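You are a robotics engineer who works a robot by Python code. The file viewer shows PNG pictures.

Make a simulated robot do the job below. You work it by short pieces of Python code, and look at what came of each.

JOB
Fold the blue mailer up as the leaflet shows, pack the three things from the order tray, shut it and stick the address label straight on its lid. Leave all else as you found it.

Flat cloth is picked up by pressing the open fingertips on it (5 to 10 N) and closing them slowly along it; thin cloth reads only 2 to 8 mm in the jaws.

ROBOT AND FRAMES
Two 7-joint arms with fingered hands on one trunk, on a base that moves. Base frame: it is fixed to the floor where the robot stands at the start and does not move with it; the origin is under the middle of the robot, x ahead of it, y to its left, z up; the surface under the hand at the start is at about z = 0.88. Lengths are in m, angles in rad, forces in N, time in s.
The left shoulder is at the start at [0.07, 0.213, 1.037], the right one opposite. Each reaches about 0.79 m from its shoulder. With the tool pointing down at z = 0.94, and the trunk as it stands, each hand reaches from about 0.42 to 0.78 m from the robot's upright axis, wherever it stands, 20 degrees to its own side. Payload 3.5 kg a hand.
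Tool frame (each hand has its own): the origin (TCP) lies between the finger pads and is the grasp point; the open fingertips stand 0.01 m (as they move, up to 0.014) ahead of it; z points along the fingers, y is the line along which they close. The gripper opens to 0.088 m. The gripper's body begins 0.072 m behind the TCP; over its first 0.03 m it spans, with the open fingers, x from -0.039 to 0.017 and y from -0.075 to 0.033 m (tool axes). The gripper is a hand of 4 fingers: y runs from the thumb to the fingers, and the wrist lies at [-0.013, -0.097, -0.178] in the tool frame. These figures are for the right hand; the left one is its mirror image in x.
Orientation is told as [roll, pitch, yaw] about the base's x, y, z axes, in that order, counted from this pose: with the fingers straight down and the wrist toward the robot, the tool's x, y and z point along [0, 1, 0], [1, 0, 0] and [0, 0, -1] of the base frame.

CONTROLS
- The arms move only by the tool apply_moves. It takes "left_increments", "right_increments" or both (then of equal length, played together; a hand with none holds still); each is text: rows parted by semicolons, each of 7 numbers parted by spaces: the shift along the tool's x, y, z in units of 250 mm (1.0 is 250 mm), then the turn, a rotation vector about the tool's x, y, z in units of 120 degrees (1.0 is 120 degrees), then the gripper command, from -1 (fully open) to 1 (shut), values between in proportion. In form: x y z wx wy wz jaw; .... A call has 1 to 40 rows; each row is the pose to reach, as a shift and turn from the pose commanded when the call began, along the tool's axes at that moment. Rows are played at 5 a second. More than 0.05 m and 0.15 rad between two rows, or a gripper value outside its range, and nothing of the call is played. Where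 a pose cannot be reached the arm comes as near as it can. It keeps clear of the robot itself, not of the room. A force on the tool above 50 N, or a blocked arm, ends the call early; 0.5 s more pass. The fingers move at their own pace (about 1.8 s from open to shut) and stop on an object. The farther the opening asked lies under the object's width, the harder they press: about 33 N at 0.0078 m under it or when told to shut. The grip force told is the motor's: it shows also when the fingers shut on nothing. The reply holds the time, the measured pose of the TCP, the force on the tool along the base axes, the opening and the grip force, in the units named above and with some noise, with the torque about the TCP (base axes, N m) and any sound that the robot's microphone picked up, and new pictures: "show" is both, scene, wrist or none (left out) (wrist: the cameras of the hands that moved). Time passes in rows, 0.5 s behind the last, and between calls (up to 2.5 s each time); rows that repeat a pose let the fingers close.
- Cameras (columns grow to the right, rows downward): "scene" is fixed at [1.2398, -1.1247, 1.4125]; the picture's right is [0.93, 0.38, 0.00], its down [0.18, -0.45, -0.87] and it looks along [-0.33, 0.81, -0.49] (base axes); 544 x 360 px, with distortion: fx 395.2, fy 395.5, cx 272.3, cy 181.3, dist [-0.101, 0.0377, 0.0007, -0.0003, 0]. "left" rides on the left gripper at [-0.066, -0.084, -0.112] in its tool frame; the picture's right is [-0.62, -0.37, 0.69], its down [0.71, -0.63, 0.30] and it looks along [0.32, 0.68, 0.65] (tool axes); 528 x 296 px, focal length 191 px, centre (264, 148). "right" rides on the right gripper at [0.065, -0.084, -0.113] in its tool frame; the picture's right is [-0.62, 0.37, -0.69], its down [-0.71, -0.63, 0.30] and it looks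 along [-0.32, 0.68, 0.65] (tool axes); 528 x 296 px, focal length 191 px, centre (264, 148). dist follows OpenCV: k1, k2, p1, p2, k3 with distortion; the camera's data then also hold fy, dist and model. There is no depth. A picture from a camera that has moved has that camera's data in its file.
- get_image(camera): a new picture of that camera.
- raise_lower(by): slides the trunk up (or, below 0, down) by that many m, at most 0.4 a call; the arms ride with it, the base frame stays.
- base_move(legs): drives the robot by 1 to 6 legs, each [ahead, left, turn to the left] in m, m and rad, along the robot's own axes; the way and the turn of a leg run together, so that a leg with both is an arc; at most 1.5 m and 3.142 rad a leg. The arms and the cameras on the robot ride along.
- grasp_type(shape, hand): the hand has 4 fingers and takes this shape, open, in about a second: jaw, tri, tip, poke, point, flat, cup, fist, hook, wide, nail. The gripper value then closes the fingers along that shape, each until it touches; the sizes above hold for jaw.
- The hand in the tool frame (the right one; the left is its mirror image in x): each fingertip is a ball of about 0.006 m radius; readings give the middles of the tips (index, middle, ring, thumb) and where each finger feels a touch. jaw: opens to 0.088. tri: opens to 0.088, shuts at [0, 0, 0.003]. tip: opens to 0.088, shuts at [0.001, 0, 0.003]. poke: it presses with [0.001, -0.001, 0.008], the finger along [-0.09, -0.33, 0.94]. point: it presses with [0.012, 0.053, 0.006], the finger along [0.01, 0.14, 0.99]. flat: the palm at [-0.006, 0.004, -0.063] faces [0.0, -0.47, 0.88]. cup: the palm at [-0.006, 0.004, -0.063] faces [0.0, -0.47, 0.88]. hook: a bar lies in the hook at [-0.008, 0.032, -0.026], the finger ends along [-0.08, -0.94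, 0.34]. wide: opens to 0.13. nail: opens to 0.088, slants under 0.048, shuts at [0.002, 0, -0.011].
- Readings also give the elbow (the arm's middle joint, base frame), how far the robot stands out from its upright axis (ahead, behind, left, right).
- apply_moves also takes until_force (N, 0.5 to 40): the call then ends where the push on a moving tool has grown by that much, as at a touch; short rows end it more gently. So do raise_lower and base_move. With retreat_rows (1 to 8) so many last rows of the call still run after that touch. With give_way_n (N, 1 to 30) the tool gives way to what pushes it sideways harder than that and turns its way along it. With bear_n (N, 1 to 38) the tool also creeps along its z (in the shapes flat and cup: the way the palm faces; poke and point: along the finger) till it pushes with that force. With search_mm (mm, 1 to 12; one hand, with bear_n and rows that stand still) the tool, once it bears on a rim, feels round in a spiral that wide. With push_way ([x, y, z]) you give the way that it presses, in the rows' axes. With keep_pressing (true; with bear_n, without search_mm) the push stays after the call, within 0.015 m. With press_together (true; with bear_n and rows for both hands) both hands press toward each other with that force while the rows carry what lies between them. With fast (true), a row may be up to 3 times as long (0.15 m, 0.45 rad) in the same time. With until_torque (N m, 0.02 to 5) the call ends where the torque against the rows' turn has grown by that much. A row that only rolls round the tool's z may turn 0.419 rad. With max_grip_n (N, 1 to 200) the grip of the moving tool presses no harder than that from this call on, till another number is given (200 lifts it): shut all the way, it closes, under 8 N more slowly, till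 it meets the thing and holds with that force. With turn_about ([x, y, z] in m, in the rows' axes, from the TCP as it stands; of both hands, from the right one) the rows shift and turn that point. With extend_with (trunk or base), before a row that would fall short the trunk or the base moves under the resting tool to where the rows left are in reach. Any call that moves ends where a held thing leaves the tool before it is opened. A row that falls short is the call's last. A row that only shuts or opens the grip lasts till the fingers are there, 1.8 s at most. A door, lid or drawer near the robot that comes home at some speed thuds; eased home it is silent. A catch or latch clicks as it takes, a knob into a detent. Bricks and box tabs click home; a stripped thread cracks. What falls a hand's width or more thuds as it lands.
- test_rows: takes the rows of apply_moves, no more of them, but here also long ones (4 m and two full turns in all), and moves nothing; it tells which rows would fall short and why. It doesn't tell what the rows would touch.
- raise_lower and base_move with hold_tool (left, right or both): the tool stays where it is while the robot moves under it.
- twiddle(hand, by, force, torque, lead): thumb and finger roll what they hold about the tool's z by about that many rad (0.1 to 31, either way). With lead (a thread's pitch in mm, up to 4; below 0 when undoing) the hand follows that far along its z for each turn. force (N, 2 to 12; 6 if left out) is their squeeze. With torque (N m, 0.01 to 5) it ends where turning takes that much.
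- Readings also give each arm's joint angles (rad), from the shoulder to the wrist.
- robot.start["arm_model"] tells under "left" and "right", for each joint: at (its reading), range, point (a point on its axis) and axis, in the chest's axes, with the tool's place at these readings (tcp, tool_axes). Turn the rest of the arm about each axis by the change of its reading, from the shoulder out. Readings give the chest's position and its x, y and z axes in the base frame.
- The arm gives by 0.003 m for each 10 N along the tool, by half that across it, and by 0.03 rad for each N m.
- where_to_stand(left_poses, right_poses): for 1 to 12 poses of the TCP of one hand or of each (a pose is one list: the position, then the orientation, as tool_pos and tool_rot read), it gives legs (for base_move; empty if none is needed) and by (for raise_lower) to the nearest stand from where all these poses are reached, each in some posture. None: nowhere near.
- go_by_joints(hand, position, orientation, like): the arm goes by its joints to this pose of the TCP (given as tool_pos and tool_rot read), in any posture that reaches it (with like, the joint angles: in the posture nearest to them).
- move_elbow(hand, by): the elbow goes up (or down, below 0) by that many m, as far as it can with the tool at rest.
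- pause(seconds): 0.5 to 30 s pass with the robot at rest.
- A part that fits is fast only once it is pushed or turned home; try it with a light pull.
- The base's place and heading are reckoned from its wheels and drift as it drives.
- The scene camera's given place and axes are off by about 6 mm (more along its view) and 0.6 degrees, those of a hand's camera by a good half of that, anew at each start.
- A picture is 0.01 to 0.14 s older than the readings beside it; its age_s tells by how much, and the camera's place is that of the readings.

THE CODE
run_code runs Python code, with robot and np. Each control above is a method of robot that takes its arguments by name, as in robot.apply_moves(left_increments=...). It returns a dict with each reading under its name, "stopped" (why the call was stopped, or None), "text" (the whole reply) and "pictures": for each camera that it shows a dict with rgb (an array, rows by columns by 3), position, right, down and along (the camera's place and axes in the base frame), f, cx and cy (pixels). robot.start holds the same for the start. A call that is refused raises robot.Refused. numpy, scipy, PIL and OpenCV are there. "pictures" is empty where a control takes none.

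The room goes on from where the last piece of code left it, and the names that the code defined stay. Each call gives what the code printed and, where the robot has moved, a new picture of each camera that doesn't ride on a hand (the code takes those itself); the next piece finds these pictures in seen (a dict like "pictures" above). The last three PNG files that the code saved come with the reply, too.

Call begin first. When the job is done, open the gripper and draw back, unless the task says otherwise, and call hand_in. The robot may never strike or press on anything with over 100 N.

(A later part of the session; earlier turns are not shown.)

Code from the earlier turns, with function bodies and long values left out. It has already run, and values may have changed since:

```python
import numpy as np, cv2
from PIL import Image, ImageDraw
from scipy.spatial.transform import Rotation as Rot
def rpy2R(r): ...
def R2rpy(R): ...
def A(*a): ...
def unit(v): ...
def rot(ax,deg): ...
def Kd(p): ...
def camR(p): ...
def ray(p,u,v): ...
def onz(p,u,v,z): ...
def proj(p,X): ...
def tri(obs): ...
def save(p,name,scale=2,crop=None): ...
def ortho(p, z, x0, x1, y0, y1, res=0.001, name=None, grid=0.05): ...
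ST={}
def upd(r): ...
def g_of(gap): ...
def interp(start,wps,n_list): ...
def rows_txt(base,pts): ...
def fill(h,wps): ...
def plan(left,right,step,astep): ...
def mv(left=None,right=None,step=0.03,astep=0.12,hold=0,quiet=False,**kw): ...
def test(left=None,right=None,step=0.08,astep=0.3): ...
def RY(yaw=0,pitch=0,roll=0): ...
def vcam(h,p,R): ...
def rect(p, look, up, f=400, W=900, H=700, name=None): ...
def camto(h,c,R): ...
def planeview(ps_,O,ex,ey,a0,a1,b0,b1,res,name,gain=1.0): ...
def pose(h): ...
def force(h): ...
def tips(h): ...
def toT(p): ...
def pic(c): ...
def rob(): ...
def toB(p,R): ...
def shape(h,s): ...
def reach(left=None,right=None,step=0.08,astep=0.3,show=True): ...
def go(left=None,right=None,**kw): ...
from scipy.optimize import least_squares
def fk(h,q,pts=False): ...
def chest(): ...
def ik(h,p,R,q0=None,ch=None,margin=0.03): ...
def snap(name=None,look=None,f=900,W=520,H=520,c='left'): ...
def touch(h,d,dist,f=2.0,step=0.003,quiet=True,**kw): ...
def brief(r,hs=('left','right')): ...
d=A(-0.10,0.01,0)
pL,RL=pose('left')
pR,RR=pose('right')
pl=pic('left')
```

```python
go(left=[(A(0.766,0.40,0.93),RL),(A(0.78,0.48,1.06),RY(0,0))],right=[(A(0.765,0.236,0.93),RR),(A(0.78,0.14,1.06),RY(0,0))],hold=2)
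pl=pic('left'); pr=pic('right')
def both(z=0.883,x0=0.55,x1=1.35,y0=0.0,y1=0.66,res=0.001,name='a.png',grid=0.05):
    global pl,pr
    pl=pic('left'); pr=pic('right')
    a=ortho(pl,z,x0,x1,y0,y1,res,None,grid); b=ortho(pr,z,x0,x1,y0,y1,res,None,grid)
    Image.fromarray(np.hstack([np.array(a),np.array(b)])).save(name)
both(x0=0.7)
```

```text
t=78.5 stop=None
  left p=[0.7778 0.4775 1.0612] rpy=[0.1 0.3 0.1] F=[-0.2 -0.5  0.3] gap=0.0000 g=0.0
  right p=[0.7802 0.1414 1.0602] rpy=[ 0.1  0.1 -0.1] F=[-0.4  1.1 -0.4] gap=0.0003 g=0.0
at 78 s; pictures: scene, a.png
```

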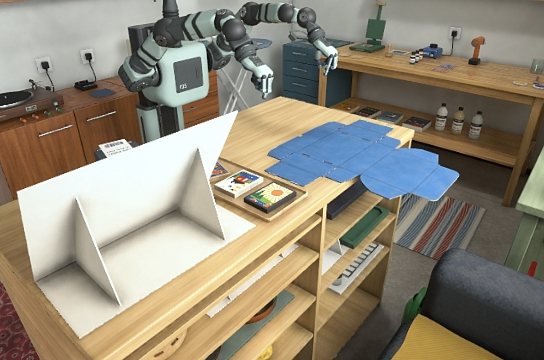

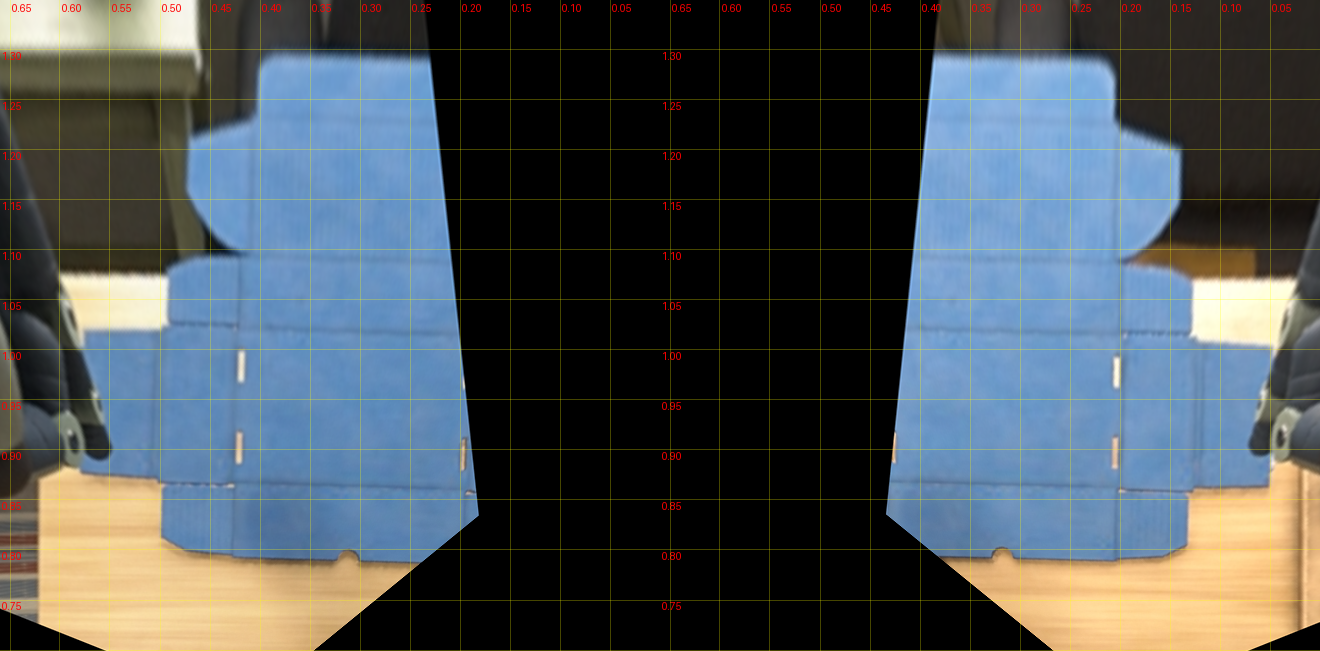

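```python
Rd=RY(0,-25)
go(left=[(A(0.878,0.39,0.93),Rd),(A(0.878,0.39,0.897),Rd)],right=[(A(0.878,0.24,0.93),Rd),(A(0.878,0.24,0.897),Rd)],quiet=True)
for h in('left','right'):
    r=touch(h,A(0,0,-1),0.02,4.0,0.002,quiet=False)
def rel(left=None,right=None,**kw):
    # shifts in the table frame from the commanded pose
    w={}
    for h,d in(('left',left),('right',right)):
        if d is not None:
            p,R=pose(h); w[h]=[(p+np.array(d,float),R)]
    return mv(**w,**kw)
rel((0,0,-0.003),(0,0,-0.003),hold=3)
for i in range(2):
    rel((-0.02,0,0),(-0.02,0,0),step=0.005,hold=3)
save(pic('left'),'a.png')
```

```text
t=82.1 stop=stopped in row 4 (left hand): FORCE (hand on the other arm); 
  left p=[0.8818 0.3932 0.8912] rpy=[ -0.6 -24.8  -1. ] F=[-0.   0.8  0.6] gap=0.0000 g=0.0
t=83.2 stop=stopped in row 3 (right hand): FORCE (hand on the other arm); 
  right p=[0.8803 0.2372 0.8927] rpy=[  0.8 -25.6   1.1] F=[ 0.9 -0.5  0.1] gap=0.0003 g=0.0
t=84.5 stop=None
  left p=[0.88   0.3922 0.8894] rpy=[ -0.6 -25.3  -0.6] F=[-0.6  2.2  2.8] gap=0.0000 g=0.0
  right p=[0.8805 0.2378 0.8906] rpy=[  0.6 -25.7   1. ] F=[-0.3 -0.5  0.9] gap=0.0003 g=0.0
  | left_touch: [[-0.0034, 0.0009, 0.0072], -, -, -]
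  | right_touch: [[0.0014, -0.001, 0.0071], -, -, -]
t=86.4 stop=None
  left p=[0.8616 0.3926 0.8896] rpy=[ -0.7 -25.3  -0.6] F=[1.7 1.2 3.5] gap=0.0000 g=0.2
  right p=[0.8571 0.2372 0.8907] rpy=[  0.6 -25.7   1.1] F=[-0.3 -1.8  1.7] gap=0.0003 g=0.0
  | left_touch: [[-0.0038, 0.0042, 0.0089], -, -, -]
  | right_touch: [[0.0017, -0.0017, 0.0073], -, -, -]
t=88.7 stop=None
  left p=[0.8413 0.3936 0.8898] rpy=[ -0.7 -25.2  -0.6] F=[ 0.8 -0.1  3.6] gap=0.0000 g=0.0
  right p=[0.8384 0.2378 0.8913] rpy=[  0.6 -25.7   1.1] F=[-1.7 -0.9 -0.4] gap=0.0003 g=0.0
  | left_touch: [[-0.0028, -0.0004, 0.0075], -, -, -]
at 89 s; pictures: scene, a.png
```

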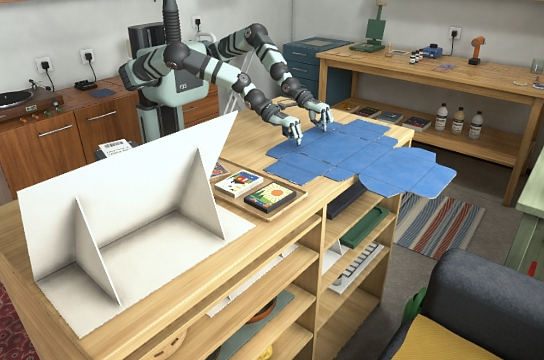

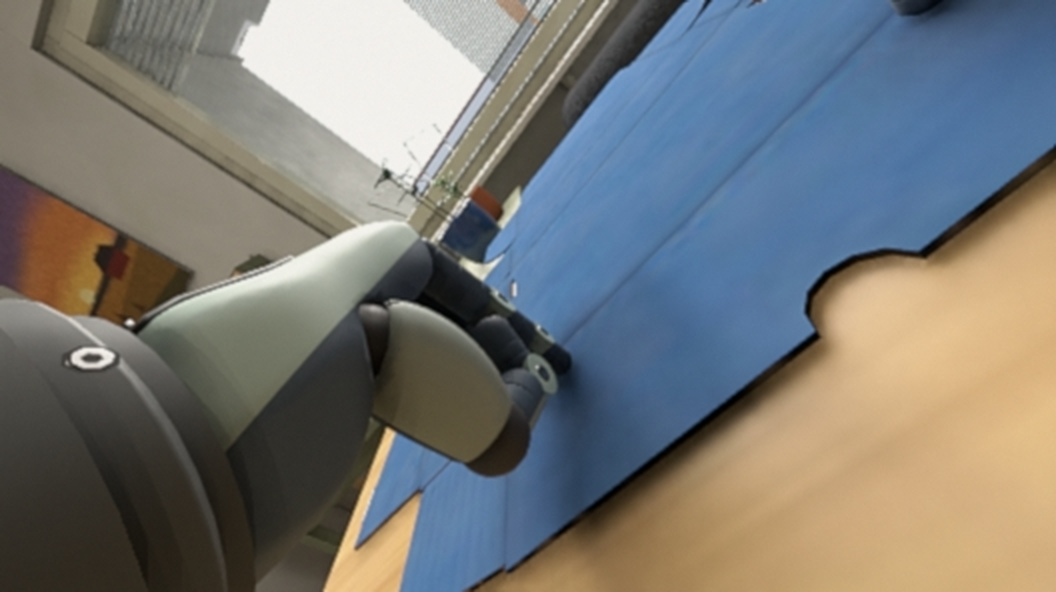

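```python
rel((0,0.005,0.03),(0,-0.005,0.03),quiet=True)
go(left=[(A(0.80,0.40,0.96),RY(0,-10))],right=[(A(0.74,0.06,1.03),RY(20,-10))])
shape('left','jaw')
go(left=[(A(0.825,0.305,0.93),RY(0,0),0.0),(A(0.825,0.305,0.90),RY(0,0),0.0)],quiet=True)
touch('left',A(0,0,-1),0.02,4.0,0.002,quiet=False); print(tips('left'))
both(x0=0.7)
```

```text
t=93.2 stop=None
  left p=[0.799  0.3978 0.9583] rpy=[  0.2 -10.1   0.2] F=[-0.   0.8  0.1] gap=0.0000 g=0.1
  right p=[0.7418 0.0614 1.0298] rpy=[ 0.1 -9.9 20. ] F=[ 0.1  0.1 -0.4] gap=0.0003 g=0.0
left hand would fall short: row 2, 3 (row 2: the arm is stretched; short by 0.013 m and 0.017 rad; no clear posture reaches the last pose from here; it does with the base 0.1 m ahead and 0.0 to the left; it does with the tool turned by [-0.157, -0.506, 0.0] rad about the base axes; with extend_with the robot looks for a place from which the rows are in reach)
Traceback (most recent call last):
  File "code21", line 5, in <module>
    go(left=[(A(0.825,0.305,0.93),RY(0,0),0.0),(A(0.825,0.305,0.90),RY(0,0),0.0)],quiet=True)
    ~~^^^^^^^^^^^^^^^^^^^^^^^^^^^^^^^^^^^^^^^^^^^^^^^^^^^^^^^^^^^^^^^^^^^^^^^^^^^^^^^^^^^^^^^
  File "code11", line 9, in go
    if not reach(left,right): raise Exception('not in reach')
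                              ^^^^^^^^^^^^^^^^^^^^^^^^^^^^^^^
Exception: not in reach
at 94 s; pictures: scene
```

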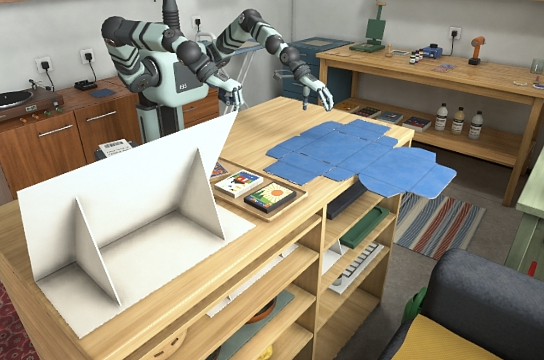

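```python
r=upd(robot.base_move(legs=[[0.045,0,0]])); brief(r); print(rob())
go(left=[(A(0.835,0.305,0.93),RY(-10,0),0.0),(A(0.835,0.305,0.90),RY(-10,0),0.0)],quiet=True,hold=4)
touch('left',A(0,0,-1),0.02,4.0,0.002,quiet=False); print(tips('left'))
both(x0=0.7)
```

```text
t=95.7 stop=None
  left p=[0.8413 0.3975 0.9581] rpy=[  0.2 -10.1   0.2] F=[ 0.2 -0.2  0. ] gap=0.0860 g=0.0
  right p=[0.7849 0.0608 1.0313] rpy=[ 0.1 -9.9 20. ] F=[0.9 0.2 0.1] gap=0.0003 g=0.1
[0.1398 0.3104 0.0686]
t=99.5 stop=stopped in row 7 (left hand): FORCE; 
  left p=[0.8353 0.3057 0.893 ] rpy=[  0.3  -0.3 -10. ] F=[0.8 1.6 1.8] gap=0.0440 g=0.1
  | left_touch: [[-0.0089, 0.0301, 0.0108], [0.0065, 0.027, 0.0095], -, [-0.0035, -0.0322, 0.0105]]
[[0.8624 0.2963 0.8901]
 [0.8645 0.3097 0.8907]
 [0.8673 0.3232 0.8936]
 [0.8069 0.3109 0.8915]]
at 99 s; pictures: scene, a.png
```

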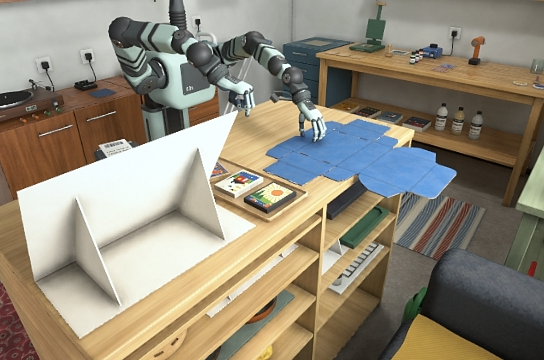

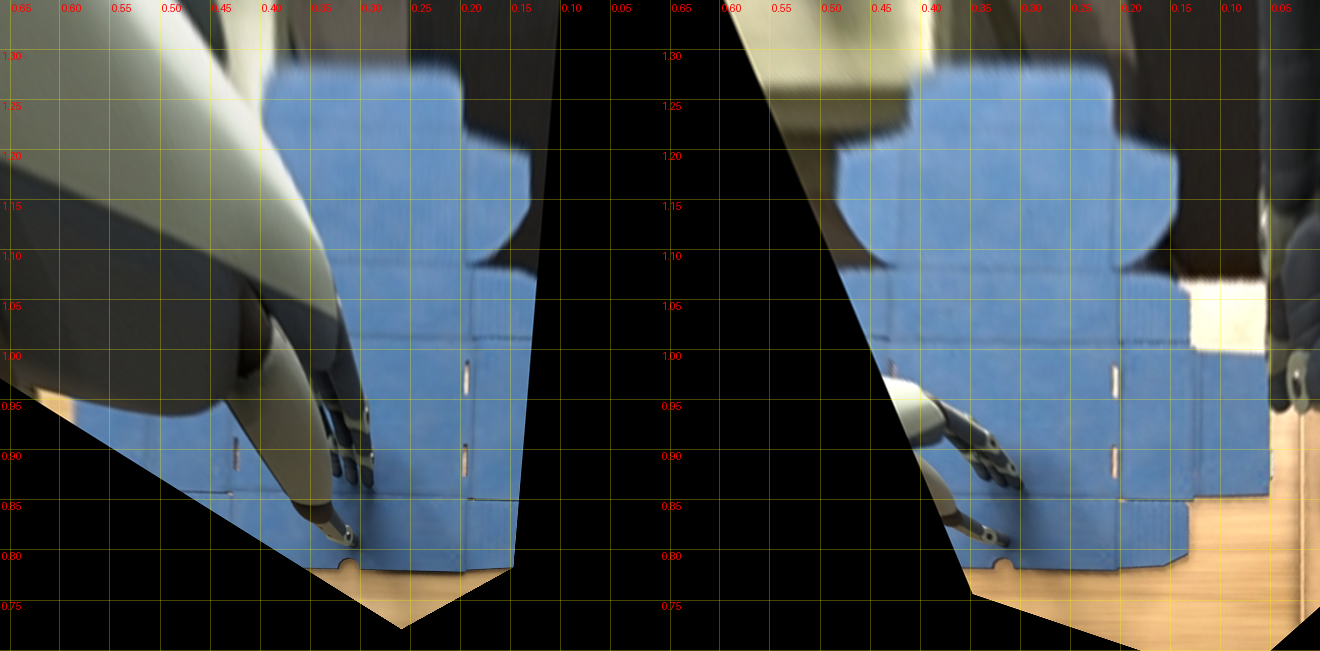

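```python
r=rel((0,0,0),hold=6,bear_n=10)
r=rel((-0.015,0,0),step=0.003,hold=2,bear_n=10); print(tips('left'))
both(x0=0.7)
```

```text
t=101.1 stop=None
  left p=[0.8355 0.3054 0.8929] rpy=[  0.1  -0.2 -10. ] F=[ 1.2 -0.7  9.5] gap=0.0442 g=0.1
  | left_touch: [[-0.009, 0.0296, 0.0099], [0.0066, 0.0268, 0.0103], -, [-0.0035, -0.0313, 0.0107]]
t=103.0 stop=None
  left p=[0.8214 0.3051 0.8929] rpy=[  0.   -0.3 -10. ] F=[3.4 0.4 9.5] gap=0.0448 g=0.1
  | left_touch: [-, -, -, [-0.0029, -0.0327, 0.0098]]
[[0.8485 0.2958 0.8901]
 [0.8502 0.3091 0.8903]
 [0.8534 0.3226 0.8934]
 [0.7924 0.3105 0.8903]]
at 103 s; pictures: scene, a.png
```

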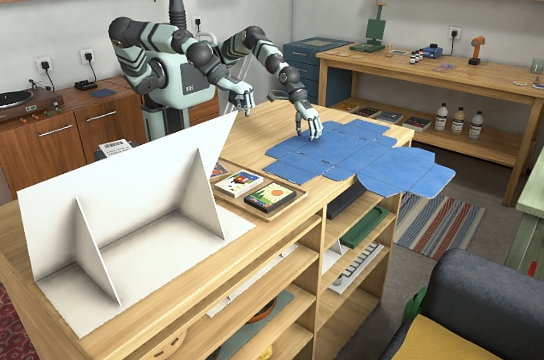

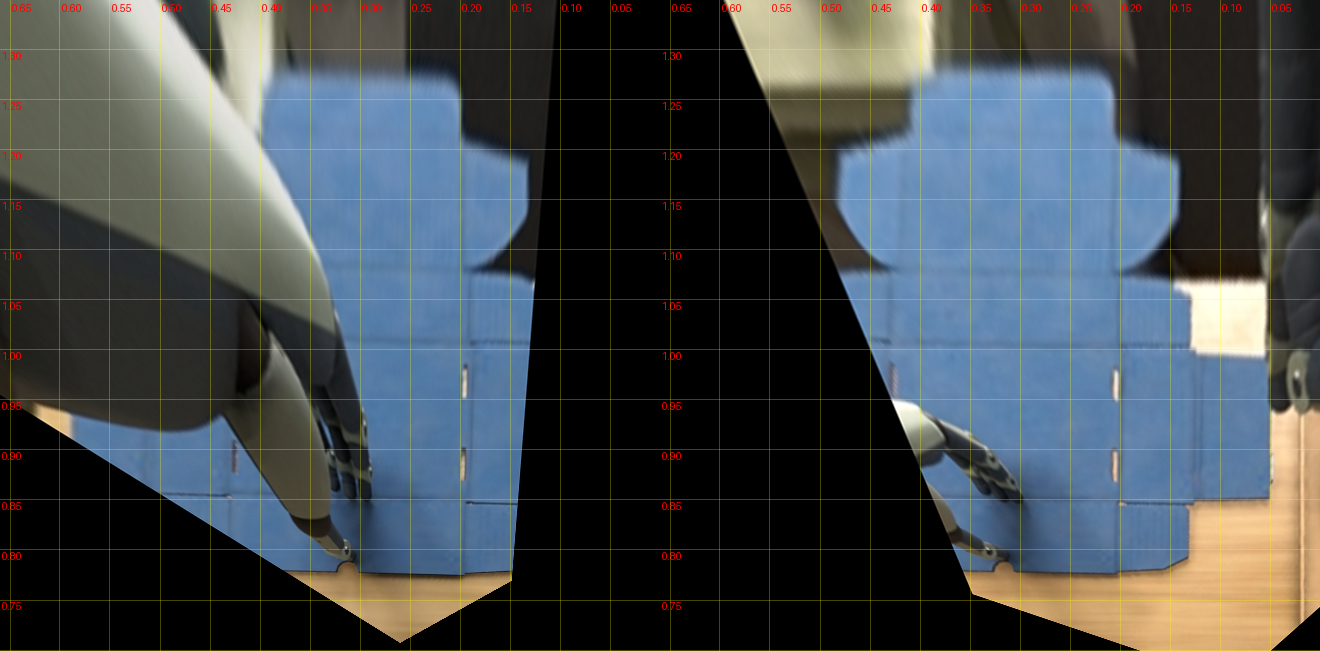

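```python
rel((0,0,0.05),quiet=True)
r=shape('left','flat'); print(ST['left_fingertips'])
a=snap(look=pose('left')[0]+A(0.02,0,0.03),c='right',f=700,W=600,H=500)
Image.fromarray(a).save('a.png')
```

```text
[[-0.0083, 0.0769, -0.0166], [0.0088, 0.0842, -0.012], [0.0269, 0.076, -0.0139], [-0.0391, 0.0438, -0.0377]]
at 105 s; pictures: scene, a.png
```

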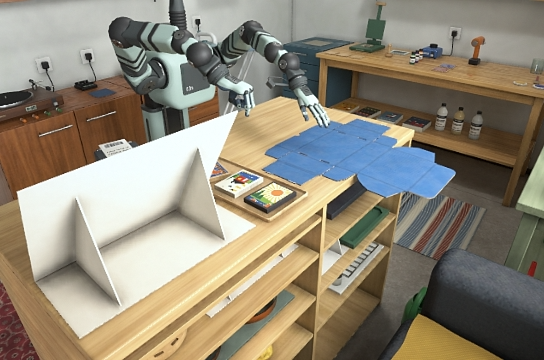

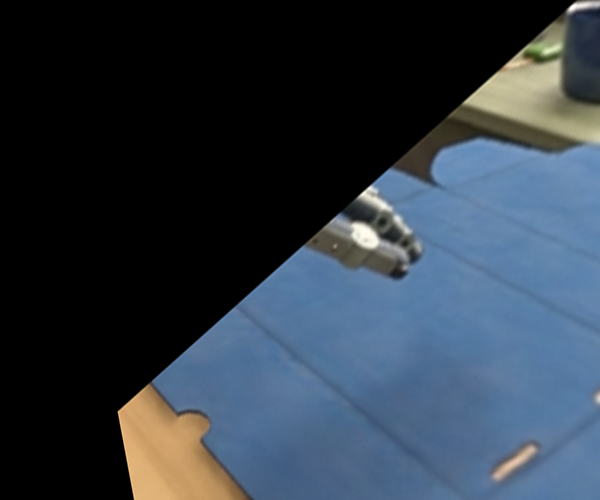

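```python
Rf=RY(-5,-4)
go(left=[(A(0.835,0.31,0.93),Rf),(A(0.835,0.31,0.885),Rf)],quiet=True)
touch('left',A(0,0,-1),0.025,4.0,0.002,quiet=False); print(tips('left'))
dn=list(Rf.T@A(0,0,-1))
r=rel((0,0,0),hold=5,bear_n=6,push_way=dn)
r=rel((-0.03,0,0),step=0.005,hold=2,bear_n=6,push_way=dn); print(tips('left'))
both(x0=0.7)
```

```text
t=109.3 stop=None
  left p=[0.836  0.3101 0.8614] rpy=[ 0.  -4.6 -5. ] F=[-1.   0.2  2.4] gap=0.0807 g=0.1
  | left_touch: [-, [0.0084, 0.0907, -0.0145], -, -]
[[0.9126 0.2932 0.8893]
 [0.9238 0.312  0.8868]
 [0.9184 0.3299 0.8877]
 [0.8769 0.2722 0.9048]]
t=111.0 stop=None
  left p=[0.838  0.3092 0.8614] rpy=[-0.1 -4.9 -5. ] F=[1.1 0.  3.3] gap=0.0807 g=0.0
  | left_touch: [[-0.0101, 0.0798, -0.0159], [0.0096, 0.0892, -0.0154], [0.0265, 0.0809, -0.0156], -]
t=113.1 stop=None
  left p=[0.8083 0.3089 0.8599] rpy=[ 0.1 -5.2 -4.9] F=[ 3.  -1.3  6.2] gap=0.0807 g=0.0
  | left_touch: [-, [0.009, 0.0902, -0.0142], [0.0272, 0.082, -0.0153], -]
[[0.8856 0.2923 0.8892]
 [0.8977 0.3109 0.886 ]
 [0.8903 0.3287 0.8873]
 [0.8488 0.2711 0.9037]]
at 113 s; pictures: scene, a.png
```

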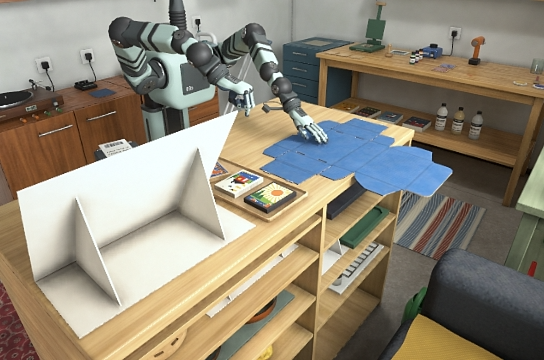

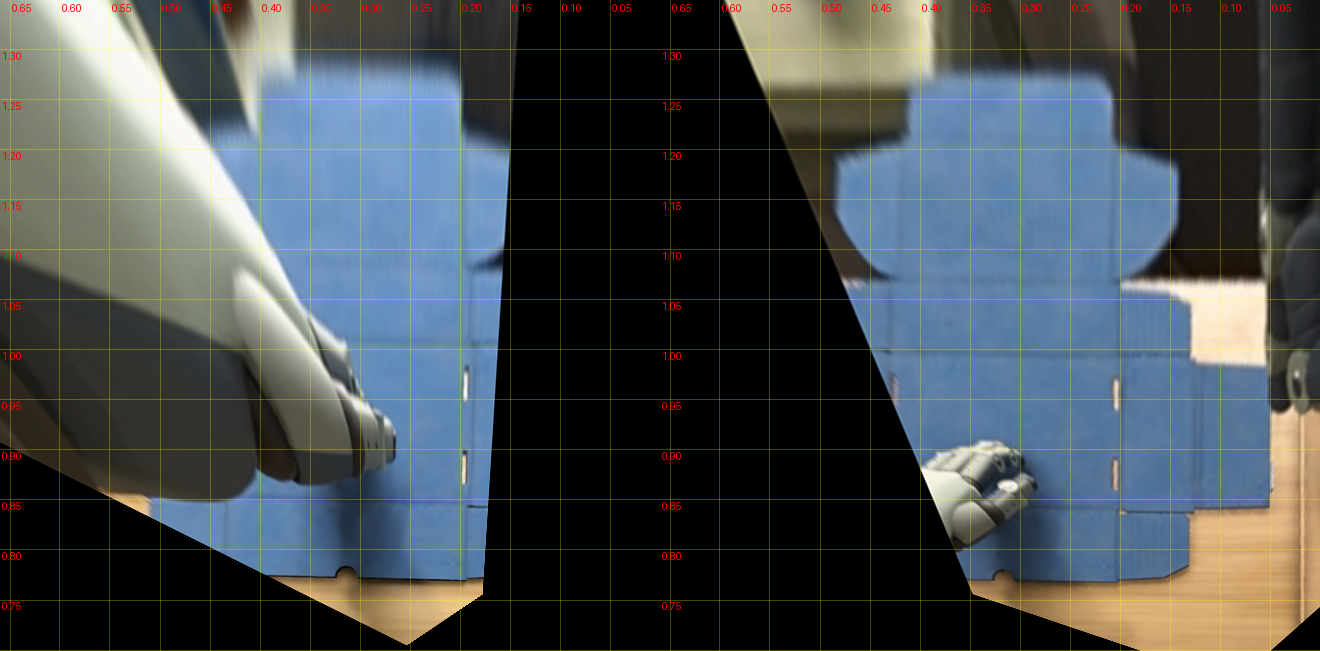

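```python
rel((0,0,0.06),quiet=True)
go(left=[(A(0.78,0.50,1.03),RY(0,0))],quiet=True)
shape('left','poke')
SL=np.array([[0.876,0.428],[0.958,0.427],[0.874,0.201],[0.955,0.199]])
def rawpic(h):
    r=robot.get_image(camera=h); p=toT(r['pictures'][h]); p['tool']=pose(h); p['h']=h; return p
def slots(p,SL,z=0.8815):
    out=[]
    for i,(x,y) in enumerate(SL):
        uv=proj(p,[[x+a,y+b,z] for a in(-.025,.025) for b in(-.012,.012)])
        if (uv[:,0]<3).any() or (uv[:,0]>524).any() or (uv[:,1]<3).any() or (uv[:,1]>292).any(): continue
        res=0.0004
        im=np.array(ortho(p,z,x-0.03,x+0.03,y-0.02,y+0.02,res,None,0)).astype(float)
        s=im[...,0]-im[...,2]; bg=np.median(s); w=np.clip(s-bg,0,None)
        if bg>-25 or w.max()<35: continue
        m=(w>0.4*w.max()).astype(np.uint8); nl,lab,st,ce=cv2.connectedComponentsWithStats(m)
        k=1+np.argmax(st[1:,4]); hh,ww=st[k,3]*res,st[k,2]*res
        if not(0.026<hh<0.037 and ww<0.011): continue
        mm=(lab==k); rr,cc=np.nonzero(mm); 
        X=A(x+0.03-rr.mean()*res,y+0.02-cc.mean()*res,z)
        out.append((i,proj(p,X)[0],X))
    return out
CV=[]
views=[(0.80,0.47,1.05,0,0,0),(0.84,0.42,0.98,0,0,0),(0.83,0.45,1.04,-25,10,0),(0.84,0.36,1.04,-15,5,0),(0.82,0.40,1.03,25,5,0),(0.84,0.50,1.00,-30,-15,0),(0.80,0.38,0.96,5,-15,0),(0.80,0.42,1.08,10,15,0),(0.84,0.44,1.02,0,0,15)]
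for h in('left','right'):
    for v in views:
        x,y,z,yaw,pi,ro=v
        if h=='right': y=0.626-y; yaw=-yaw; ro=-ro
        w={h:[(A(x,y,z),RY(yaw,pi,ro))]}
        if not reach(**w,show=False): print('skip',h,v); continue
        mv(**w,quiet=True,hold=3); p=rawpic(h); o=slots(p,SL); CV.append((p,o))
        print(h,v,[(i,X[:2].round(4).tolist()) for i,uv,X in o])
    if h=='left': go(left=[(A(0.76,0.58,1.05),RY(-20,-10))],quiet=True)
```

```text
left (0.8, 0.47, 1.05, 0, 0, 0) [(0, [0.8826, 0.4221]), (1, [0.9637, 0.4206])]
left (0.84, 0.42, 0.98, 0, 0, 0) [(0, [0.8816, 0.4225]), (1, [0.9634, 0.4207])]
skip left (0.83, 0.45, 1.04, -25, 10, 0)
skip left (0.84, 0.36, 1.04, -15, 5, 0)
left (0.82, 0.4, 1.03, 25, 5, 0) [(0, [0.8834, 0.4238]), (1, [0.9649, 0.4219])]
left (0.84, 0.5, 1.0, -30, -15, 0) [(0, [0.8808, 0.4216]), (1, [0.9624, 0.4198]), (2, [0.8755, 0.1958])]
left (0.8, 0.38, 0.96, 5, -15, 0) [(1, [0.9648, 0.421]), (2, [0.8772, 0.1967]), (3, [0.9585, 0.195])]
skip left (0.8, 0.42, 1.08, 10, 15, 0)
left (0.84, 0.44, 1.02, 0, 0, 15) [(0, [0.8809, 0.4216]), (1, [0.9629, 0.4199])]
right (0.8, 0.47, 1.05, 0, 0, 0) [(2, [0.8778, 0.2056]), (3, [0.9584, 0.2042])]
right (0.84, 0.42, 0.98, 0, 0, 0) [(2, [0.8779, 0.2058]), (3, [0.9589, 0.2045])]
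skip right (0.83, 0.45, 1.04, -25, 10, 0)
skip right (0.84, 0.36, 1.04, -15, 5, 0)
right (0.82, 0.4, 1.03, 25, 5, 0) [(1, [0.9655, 0.4245]), (2, [0.8811, 0.2035]), (3, [0.962, 0.202])]
right (0.84, 0.5, 1.0, -30, -15, 0) [(0, [0.883, 0.4335]), (1, [0.9626, 0.4328]), (2, [0.8779, 0.2079]), (3, [0.9588, 0.2068])]
right (0.8, 0.38, 0.96, 5, -15, 0) [(0, [0.8846, 0.4281]), (1, [0.966, 0.4272]), (3, [0.9633, 0.2028])]
skip right (0.8, 0.42, 1.08, 10, 15, 0)
right (0.84, 0.44, 1.02, 0, 0, 15) [(2, [0.8785, 0.2054]), (3, [0.9594, 0.2043])]
at 147 s; pictures: scene
```

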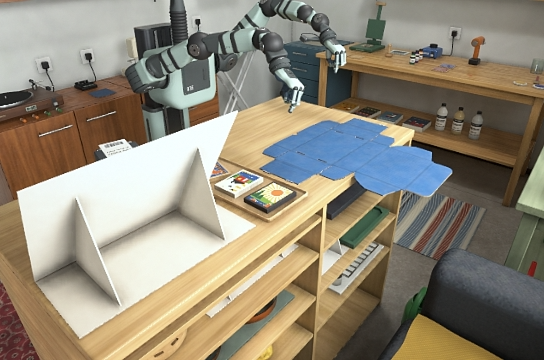

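```python
def corr(p,d):
    q=dict(p); M=camR(p)
    q['position']=np.array(p['position'])+M.T@d[:3]
    M2=Rot.from_rotvec(d[3:6]).as_matrix()@M
    q['right'],q['down'],q['along']=M2
    return q
def resid(x):
    D={'left':x[:6],'right':x[6:12]}; P=x[12:20].reshape(4,2); z=x[20]; out=[]
    for p,o in CV:
        q=corr(p,D[p['h']])
        for i,uv,X in o: out+=list((proj(q,[*P[i],z])[0]-uv)/0.7)
    for h in D: out+=list(D[h][:3]/0.003)+list(D[h][3:]/np.radians(0.35))
    out.append((z-0.8815)/0.0007)
    return np.array(out)
x0=np.r_[np.zeros(12),SL.ravel(),0.8815]
s=least_squares(resid,x0,x_scale=0.001); print(s.x, np.sqrt(np.mean(s.fun**2)))
print(np.sqrt(np.diag(np.linalg.inv(s.jac.T@s.jac))))
print(s.fun.round(1))
DC={'left':s.x[:6],'right':s.x[6:12]}
def pic(c):
    p=toT(robot.get_image(camera=c)['pictures'][c])
    if c in DC: p['raw']=dict(p); p=corr(p,DC[c]); p['tool']=pose(c); p['h']=c
    return p
both(x0=0.7,z=0.8825)
```

```text
[-0.0008  0.0026  0.0023  0.0013 -0.0032 -0.0001  0.0017  0.0034 -0.0029  0.009  -0.      0.0009  0.8802  0.4245  0.9606  0.4227  0.8746  0.201   0.9554
  0.1993  0.8815] 0.4914943041120812
[0.0015 0.0014 0.0015 0.0041 0.0041 0.0038 0.0014 0.0013 0.0016 0.0039 0.0039 0.0036 0.0007 0.0009 0.0009 0.0009 0.0007 0.0008 0.001  0.0009 0.0006]
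[ 0.3  0.2  0.3 -0.2 -0.3 -0.3 -0.1  0.   0.4  0.3  0.4  0.4  0.2 -0.1  0.2 -0.2  0.6 -0.6 -0.5  0.4 -0.2  0.4 -0.6 -0.  -0.6 -0.2  0.1  0.2  0.8 -0.9  0.6
 -0.8  0.7 -0.7  0.4 -0.1 -0.3 -0.1 -0.2  0.4 -0.2  0.5 -0.6  0.3  0.8  0.9 -0.6  0.7 -0.2  0.5  0.1 -0.4  0.  -0.2 -0.4  0.5 -0.2 -0.1 -0.4  0.4 -0.3  0.9
  0.8  0.2 -0.5 -0.   0.6  1.1 -1.   1.5 -0.   0.2  0.1]
at 147 s; pictures: a.png
```

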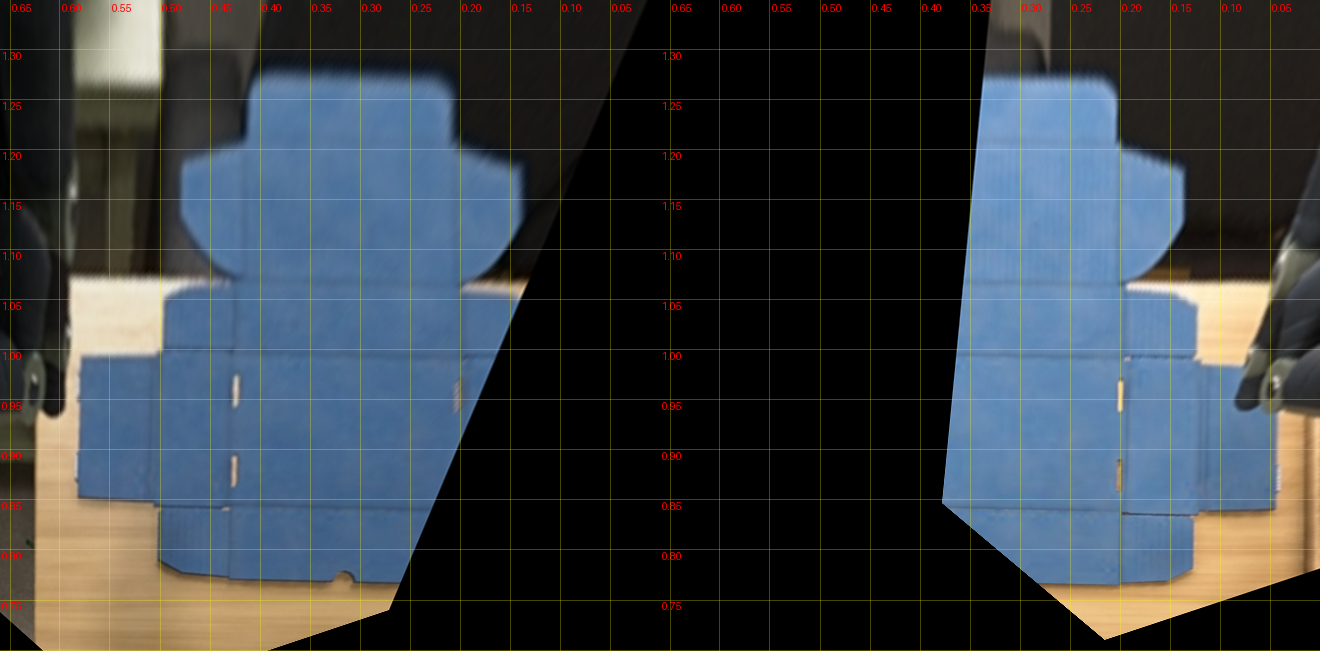

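```python
src5='''
def caps(h,p,R,tipl=None,q=None):
    sx=1 if h=='right' else -1
    T=lambda v: p+R@A(sx*v[0],v[1],v[2])
    C={'cam':(T((0.065,-0.084,-0.113)),T((0.055,-0.10,-0.135)),0.028),
       'brk':(T((0.055,-0.10,-0.135)),T((-0.012,-0.075,-0.148)),0.018),
       'wrist':(T((-0.012,-0.07,-0.142)),T((-0.012,-0.097,-0.178)),0.042),
       'palm1':(T((0.003,0.02,-0.073)),T((0.0,-0.05,-0.115)),0.017),
       'palm2':(T((-0.022,0.02,-0.073)),T((-0.022,-0.05,-0.115)),0.017),
       'th1':(T((0.005,-0.02,-0.09)),T((0.003,-0.04,-0.047)),0.014)}
    if tipl is not None:
        tl=[A(sx*t[0],t[1],t[2]) for t in tipl]
        C['th2']=(T((0.003,-0.04,-0.047)),T(tl[3]),0.008)
        for i,x in enumerate((0.005,-0.009,-0.023)):
            k=A(x,0.027,-0.068); mid=A(x,max(0.033,tl[i][1]*0.6+0.018),-0.028)
            C['f%da'%i]=(T(k),T(mid),0.008); C['f%db'%i]=(T(mid),T(tl[i]),0.007)
    if q is not None:
        c,Cc=chest(); _,_,P=fk(h,q,True); P=[c+Cc@x for x in P]
        C['fore0']=(P[5],P[4],0.047); C['fore']=(P[4],P[3],0.05)
    return C
def capd(a,b):
    s=np.linspace(0,1,8)[:,None]; P=a[0]+s*(a[1]-a[0]); Q=b[0]+s*(b[1]-b[0])
    return np.min(np.linalg.norm(P[:,None]-Q[None],axis=2))-a[2]-b[2]
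def clear(wl=None,wr=None,verbose=True):
    CC={}
    for h,w in(('left',wl),('right',wr)):
        p,R=(pose(h) if w is None else w[:2])
        q,e=(np.array(ST[h+'_joint angles']),0) if w is None else ik(h,p,R)
        CC[h]=caps(h,np.array(p),R,ST[h+'_fingertips'],q)
        low=min(((min(c[0][2],c[1][2])-c[2]-0.881),k) for k,c in CC[h].items() if k[0]!='f' and k!='th2' or k.startswith('fore'))
        if verbose: print(h,'ik err %.4f'%e,'q',q.round(2),'lowest',round(low[0],3),low[1])
    d=sorted((capd(a,b),ka,kb) for ka,a in CC['left'].items() for kb,b in CC['right'].items())
    if verbose: print('hand-hand',[(round(x,3),a,b) for x,a,b in d[:3]])
    return d[0][0]
'''
open('/workdir/h5.py','w').write(src5); exec(src5)
print('earlier brush:',end=' '); clear((A(0.88,0.392,0.89),RY(0,-25)),(A(0.88,0.238,0.89),RY(0,-25)))
for yaw,pi,x in [(45,-15,0.91),(60,-15,0.91),(45,-25,0.92)]:
    wr=(A(x,0.235,0.89),RY(yaw,pi)); wl=(A(0.785,0.37,0.878),RY(0,-3))
    print(yaw,pi,reach(right=[wr],show=False)); clear(wl,wr)
```

```text
earlier brush: left ik err 0.0000 q [ 2.03  0.01  0.6   1.14  0.49  0.26 -0.26] lowest 0.021 th1
right ik err 0.0000 q [ 2.07 -0.04  0.49  1.16  0.43  0.22 -0.15] lowest 0.021 th1
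hand-hand [(np.float64(-0.032), 'cam', 'cam'), (np.float64(-0.005), 'brk', 'cam'), (np.float64(-0.005), 'cam', 'brk')]
45 -15 False
left ik err 0.0000 q [ 2.2  -0.03  0.62  1.33  0.63 -0.13 -0.11] lowest 0.028 th1
right ik err 0.0120 q [ 1.64  0.02  0.72  0.2  -0.   -0.81 -0.99] lowest 0.03 th1
hand-hand [(np.float64(0.081), 'cam', 'cam'), (np.float64(0.103), 'cam', 'brk'), (np.float64(0.112), 'brk', 'cam')]
60 -15 False
left ik err 0.0000 q [ 2.2  -0.03  0.62  1.33  0.63 -0.13 -0.11] lowest 0.028 th1
right ik err 0.0338 q [ 1.63  0.06  0.84  0.2  -0.   -0.94 -1.24] lowest 0.03 th1
hand-hand [(np.float64(0.113), 'cam', 'cam'), (np.float64(0.127), 'cam', 'fore'), (np.float64(0.132), 'f0a', 'f0a')]
45 -25 False
left ik err 0.0000 q [ 2.2  -0.03  0.62  1.33  0.63 -0.13 -0.11] lowest 0.028 th1
right ik err 0.0075 q [ 1.58  0.07  0.95  0.2  -0.   -0.73 -1.17] lowest 0.021 th1
hand-hand [(np.float64(0.091), 'cam', 'cam'), (np.float64(0.113), 'cam', 'brk'), (np.float64(0.123), 'cam', 'fore')]
at 147 s; pictures: scene
```

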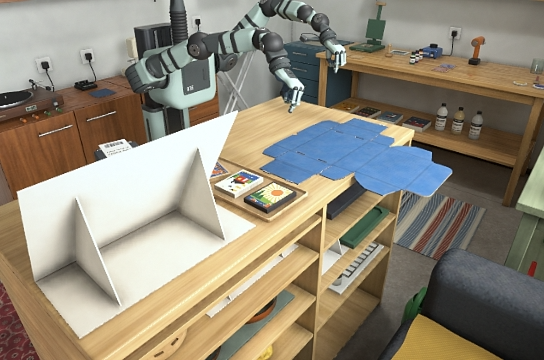

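```python
Rh=RY(30,-15)
go(right=[(A(0.865,0.225,0.95),Rh),(A(0.865,0.225,0.897),Rh)],quiet=True)
touch('right',A(0,0,-1),0.02,3.5,0.002,quiet=True)
rel(right=(0,0,0),hold=6,bear_n=6,push_way=list(Rh.T@A(0,0,-1)),keep_pressing=True)
shape('left','nail')
Rn=RY(-1,-2)
go(left=[(A(0.783,0.375,0.96),Rn,0.0),(A(0.783,0.375,0.895),Rn,0.0)],hold=3)
print(tips('left'))
r=touch('left',A(0,0,-1),0.03,3.5,0.002,quiet=False); print(tips('left'))
pl=pic('left'); save(pl,'a.png',4,(200,100,460,296))
pr=pic('right'); save(pr,'b.png')
```

```text
t=152.6 stop=None
  right p=[0.8652 0.2231 0.8915] rpy=[ -0.2 -15.4  30. ] F=[-2.2 -0.2  6.6] gap=0.0003 g=0.1
  | right_touch: [[0.0047, 0.0022, 0.0089], -, -, -]
t=157.3 stop=None
  left p=[0.783  0.3754 0.8927] rpy=[ 0.4 -2.1 -0.7] F=[-0.9 -0.2 -0.2] gap=0.0446 g=0.1
  | right_touch: [[0.0039, 0.0043, 0.0089], -, -, -]
[[0.8116 0.3738 0.9047]
 [0.7792 0.382  0.9311]
 [0.776  0.3966 0.9393]
 [0.7536 0.3741 0.9027]]
t=160.0 stop=stopped in row 11 (left hand): FORCE; 
  left p=[0.7837 0.3741 0.8779] rpy=[ 0.2 -2.3 -0.7] F=[-0.  -0.5  2.6] gap=0.0445 g=0.1
  | left_touch: [[-0.0027, 0.0253, -0.0037], -, -, -]
  | right_touch: [[0.0046, 0.003, 0.0085], -, -, -]
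[[0.8122 0.3725 0.8901]
 [0.7797 0.3808 0.9163]
 [0.7765 0.3954 0.9244]
 [0.7543 0.3728 0.8878]]
at 160 s; pictures: scene, a.png, b.png
```

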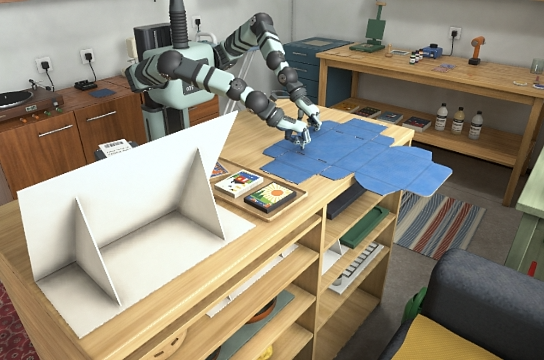

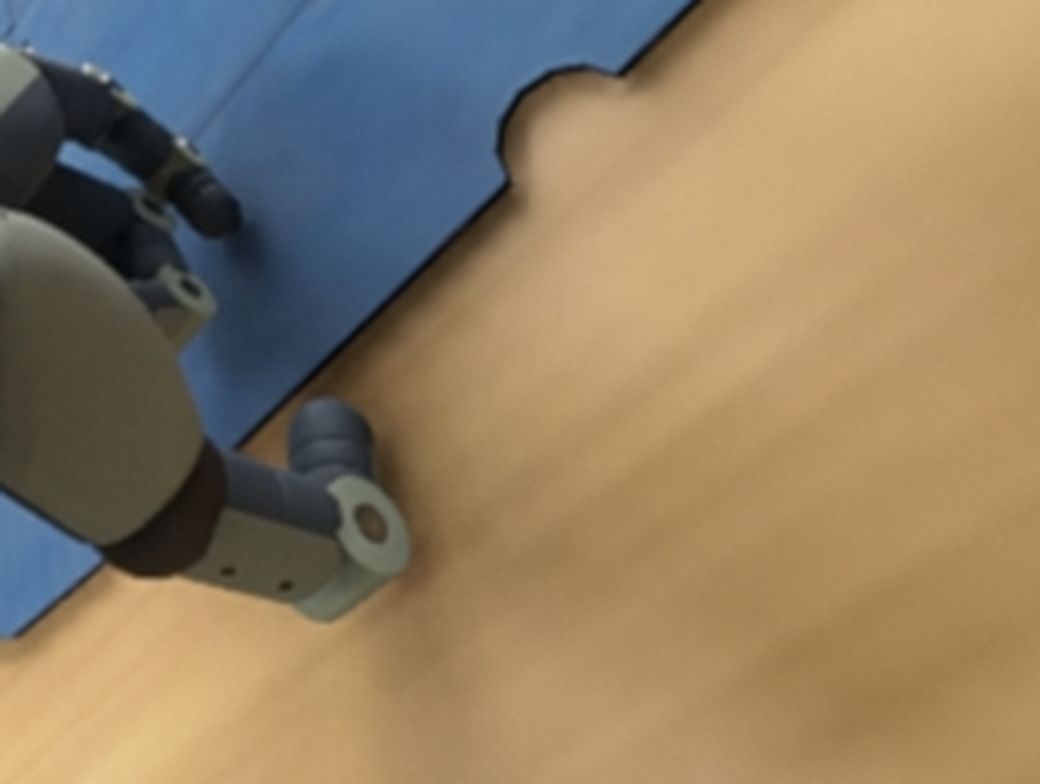

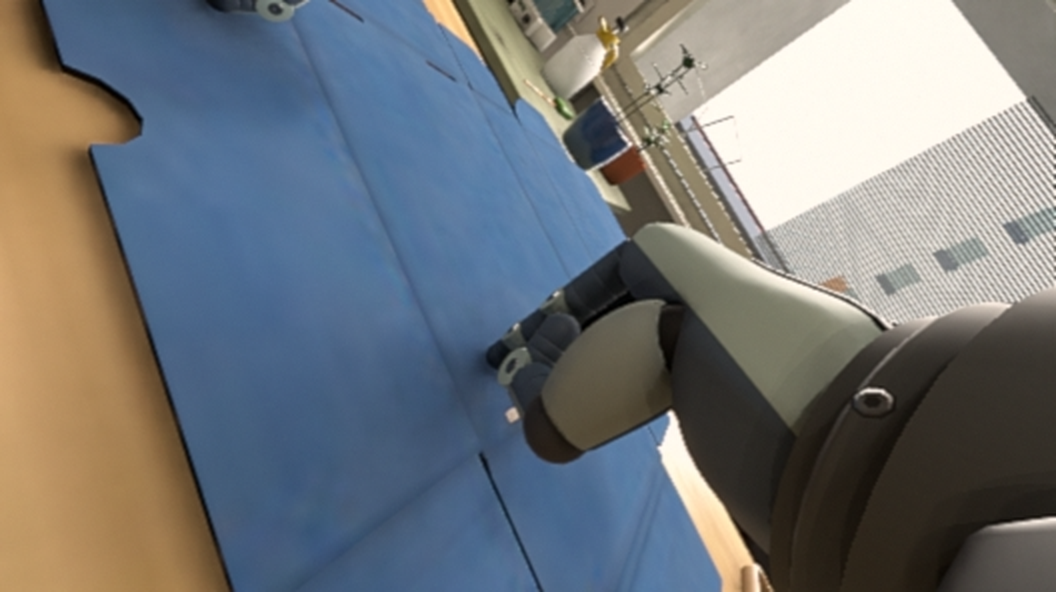

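```python
Rn=RY(-1,-7)
p,_=pose('left')
mv(left=[(p+A(0,0,0.006),Rn)],quiet=True)
touch('left',A(0,0,-1),0.012,3.0,0.0015,quiet=False)
dn=list(Rn.T@A(0,0,-1))
rel((0,0,0),hold=4,bear_n=2.5,push_way=dn); print(tips('left'))
rel((0.015,0,0),step=0.002,hold=2,bear_n=2.5,push_way=dn); print(tips('left'))
pl=pic('left'); save(pl,'a.png',4,(200,100,460,296))
```

```text
t=162.4 stop=stopped in row 6 (left hand): FORCE; 
  left p=[0.7841 0.3743 0.8786] rpy=[ 0.1 -6.6 -1.1] F=[ 0.  -0.1  0.8] gap=0.0436 g=0.1
  | left_touch: [-, -, -, [0.0027, -0.0254, -0.0036]]
  | right_touch: [[0.0045, 0.0031, 0.0088], -, -, -]
t=163.5 stop=None
  left p=[0.7839 0.3743 0.8784] rpy=[-0.1 -6.6 -1.1] F=[0.7 0.2 3. ] gap=0.0436 g=0.0
  | left_touch: [-, -, -, [0.0028, -0.0248, -0.0041]]
  | right_touch: [[0.004, 0.0043, 0.0094], -, -, -]
[[0.8104 0.3736 0.8916]
 [0.7771 0.3813 0.9163]
 [0.7733 0.396  0.9241]
 [0.7537 0.3752 0.8865]]
t=165.7 stop=None
  left p=[0.7978 0.3735 0.879 ] rpy=[-0.2 -6.5 -1.3] F=[-1.8  1.1  3.1] gap=0.0429 g=0.0
  | left_touch: [-, -, -, [-0.0003, -0.0248, -0.0069]]
  | right_touch: [[0.0036, 0.0044, 0.0088], -, -, -]
[[0.8244 0.3728 0.8921]
 [0.7911 0.3806 0.9169]
 [0.7875 0.3953 0.9247]
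 [0.7681 0.3744 0.8869]]
at 166 s; pictures: scene, a.png
```

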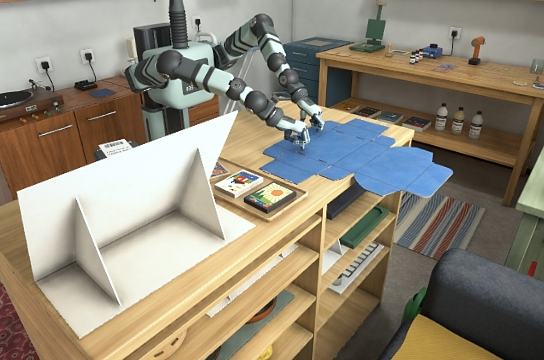

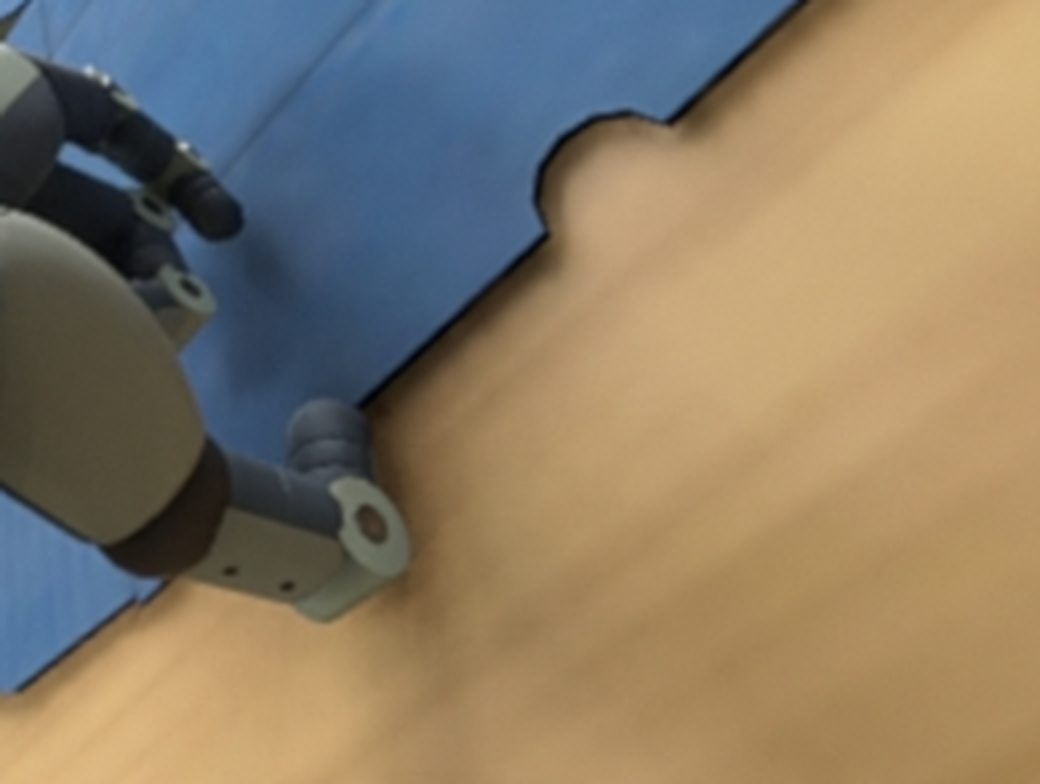

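```python
rel((0.001,0,0),step=0.002,hold=1,quiet=True)
rel((0.003,0,0.015),step=0.002,hold=3); print(tips('left'))
pl=pic('left'); save(pl,'a.png',4,(200,100,460,296)); pr=pic('right'); save(pr,'b.png')
```

```text
t=168.5 stop=None
  left p=[0.8034 0.3733 0.8932] rpy=[-0.1 -6.7 -1.2] F=[ 0.9 -0.1  0.7] gap=0.0437 g=0.1
  | right_touch: [[0.0029, 0.0063, 0.0087], -, -, -]
[[0.83   0.3725 0.9064]
 [0.7966 0.3803 0.9311]
 [0.7929 0.395  0.9389]
 [0.7737 0.3741 0.901 ]]
at 169 s; pictures: scene, a.png, b.png
```

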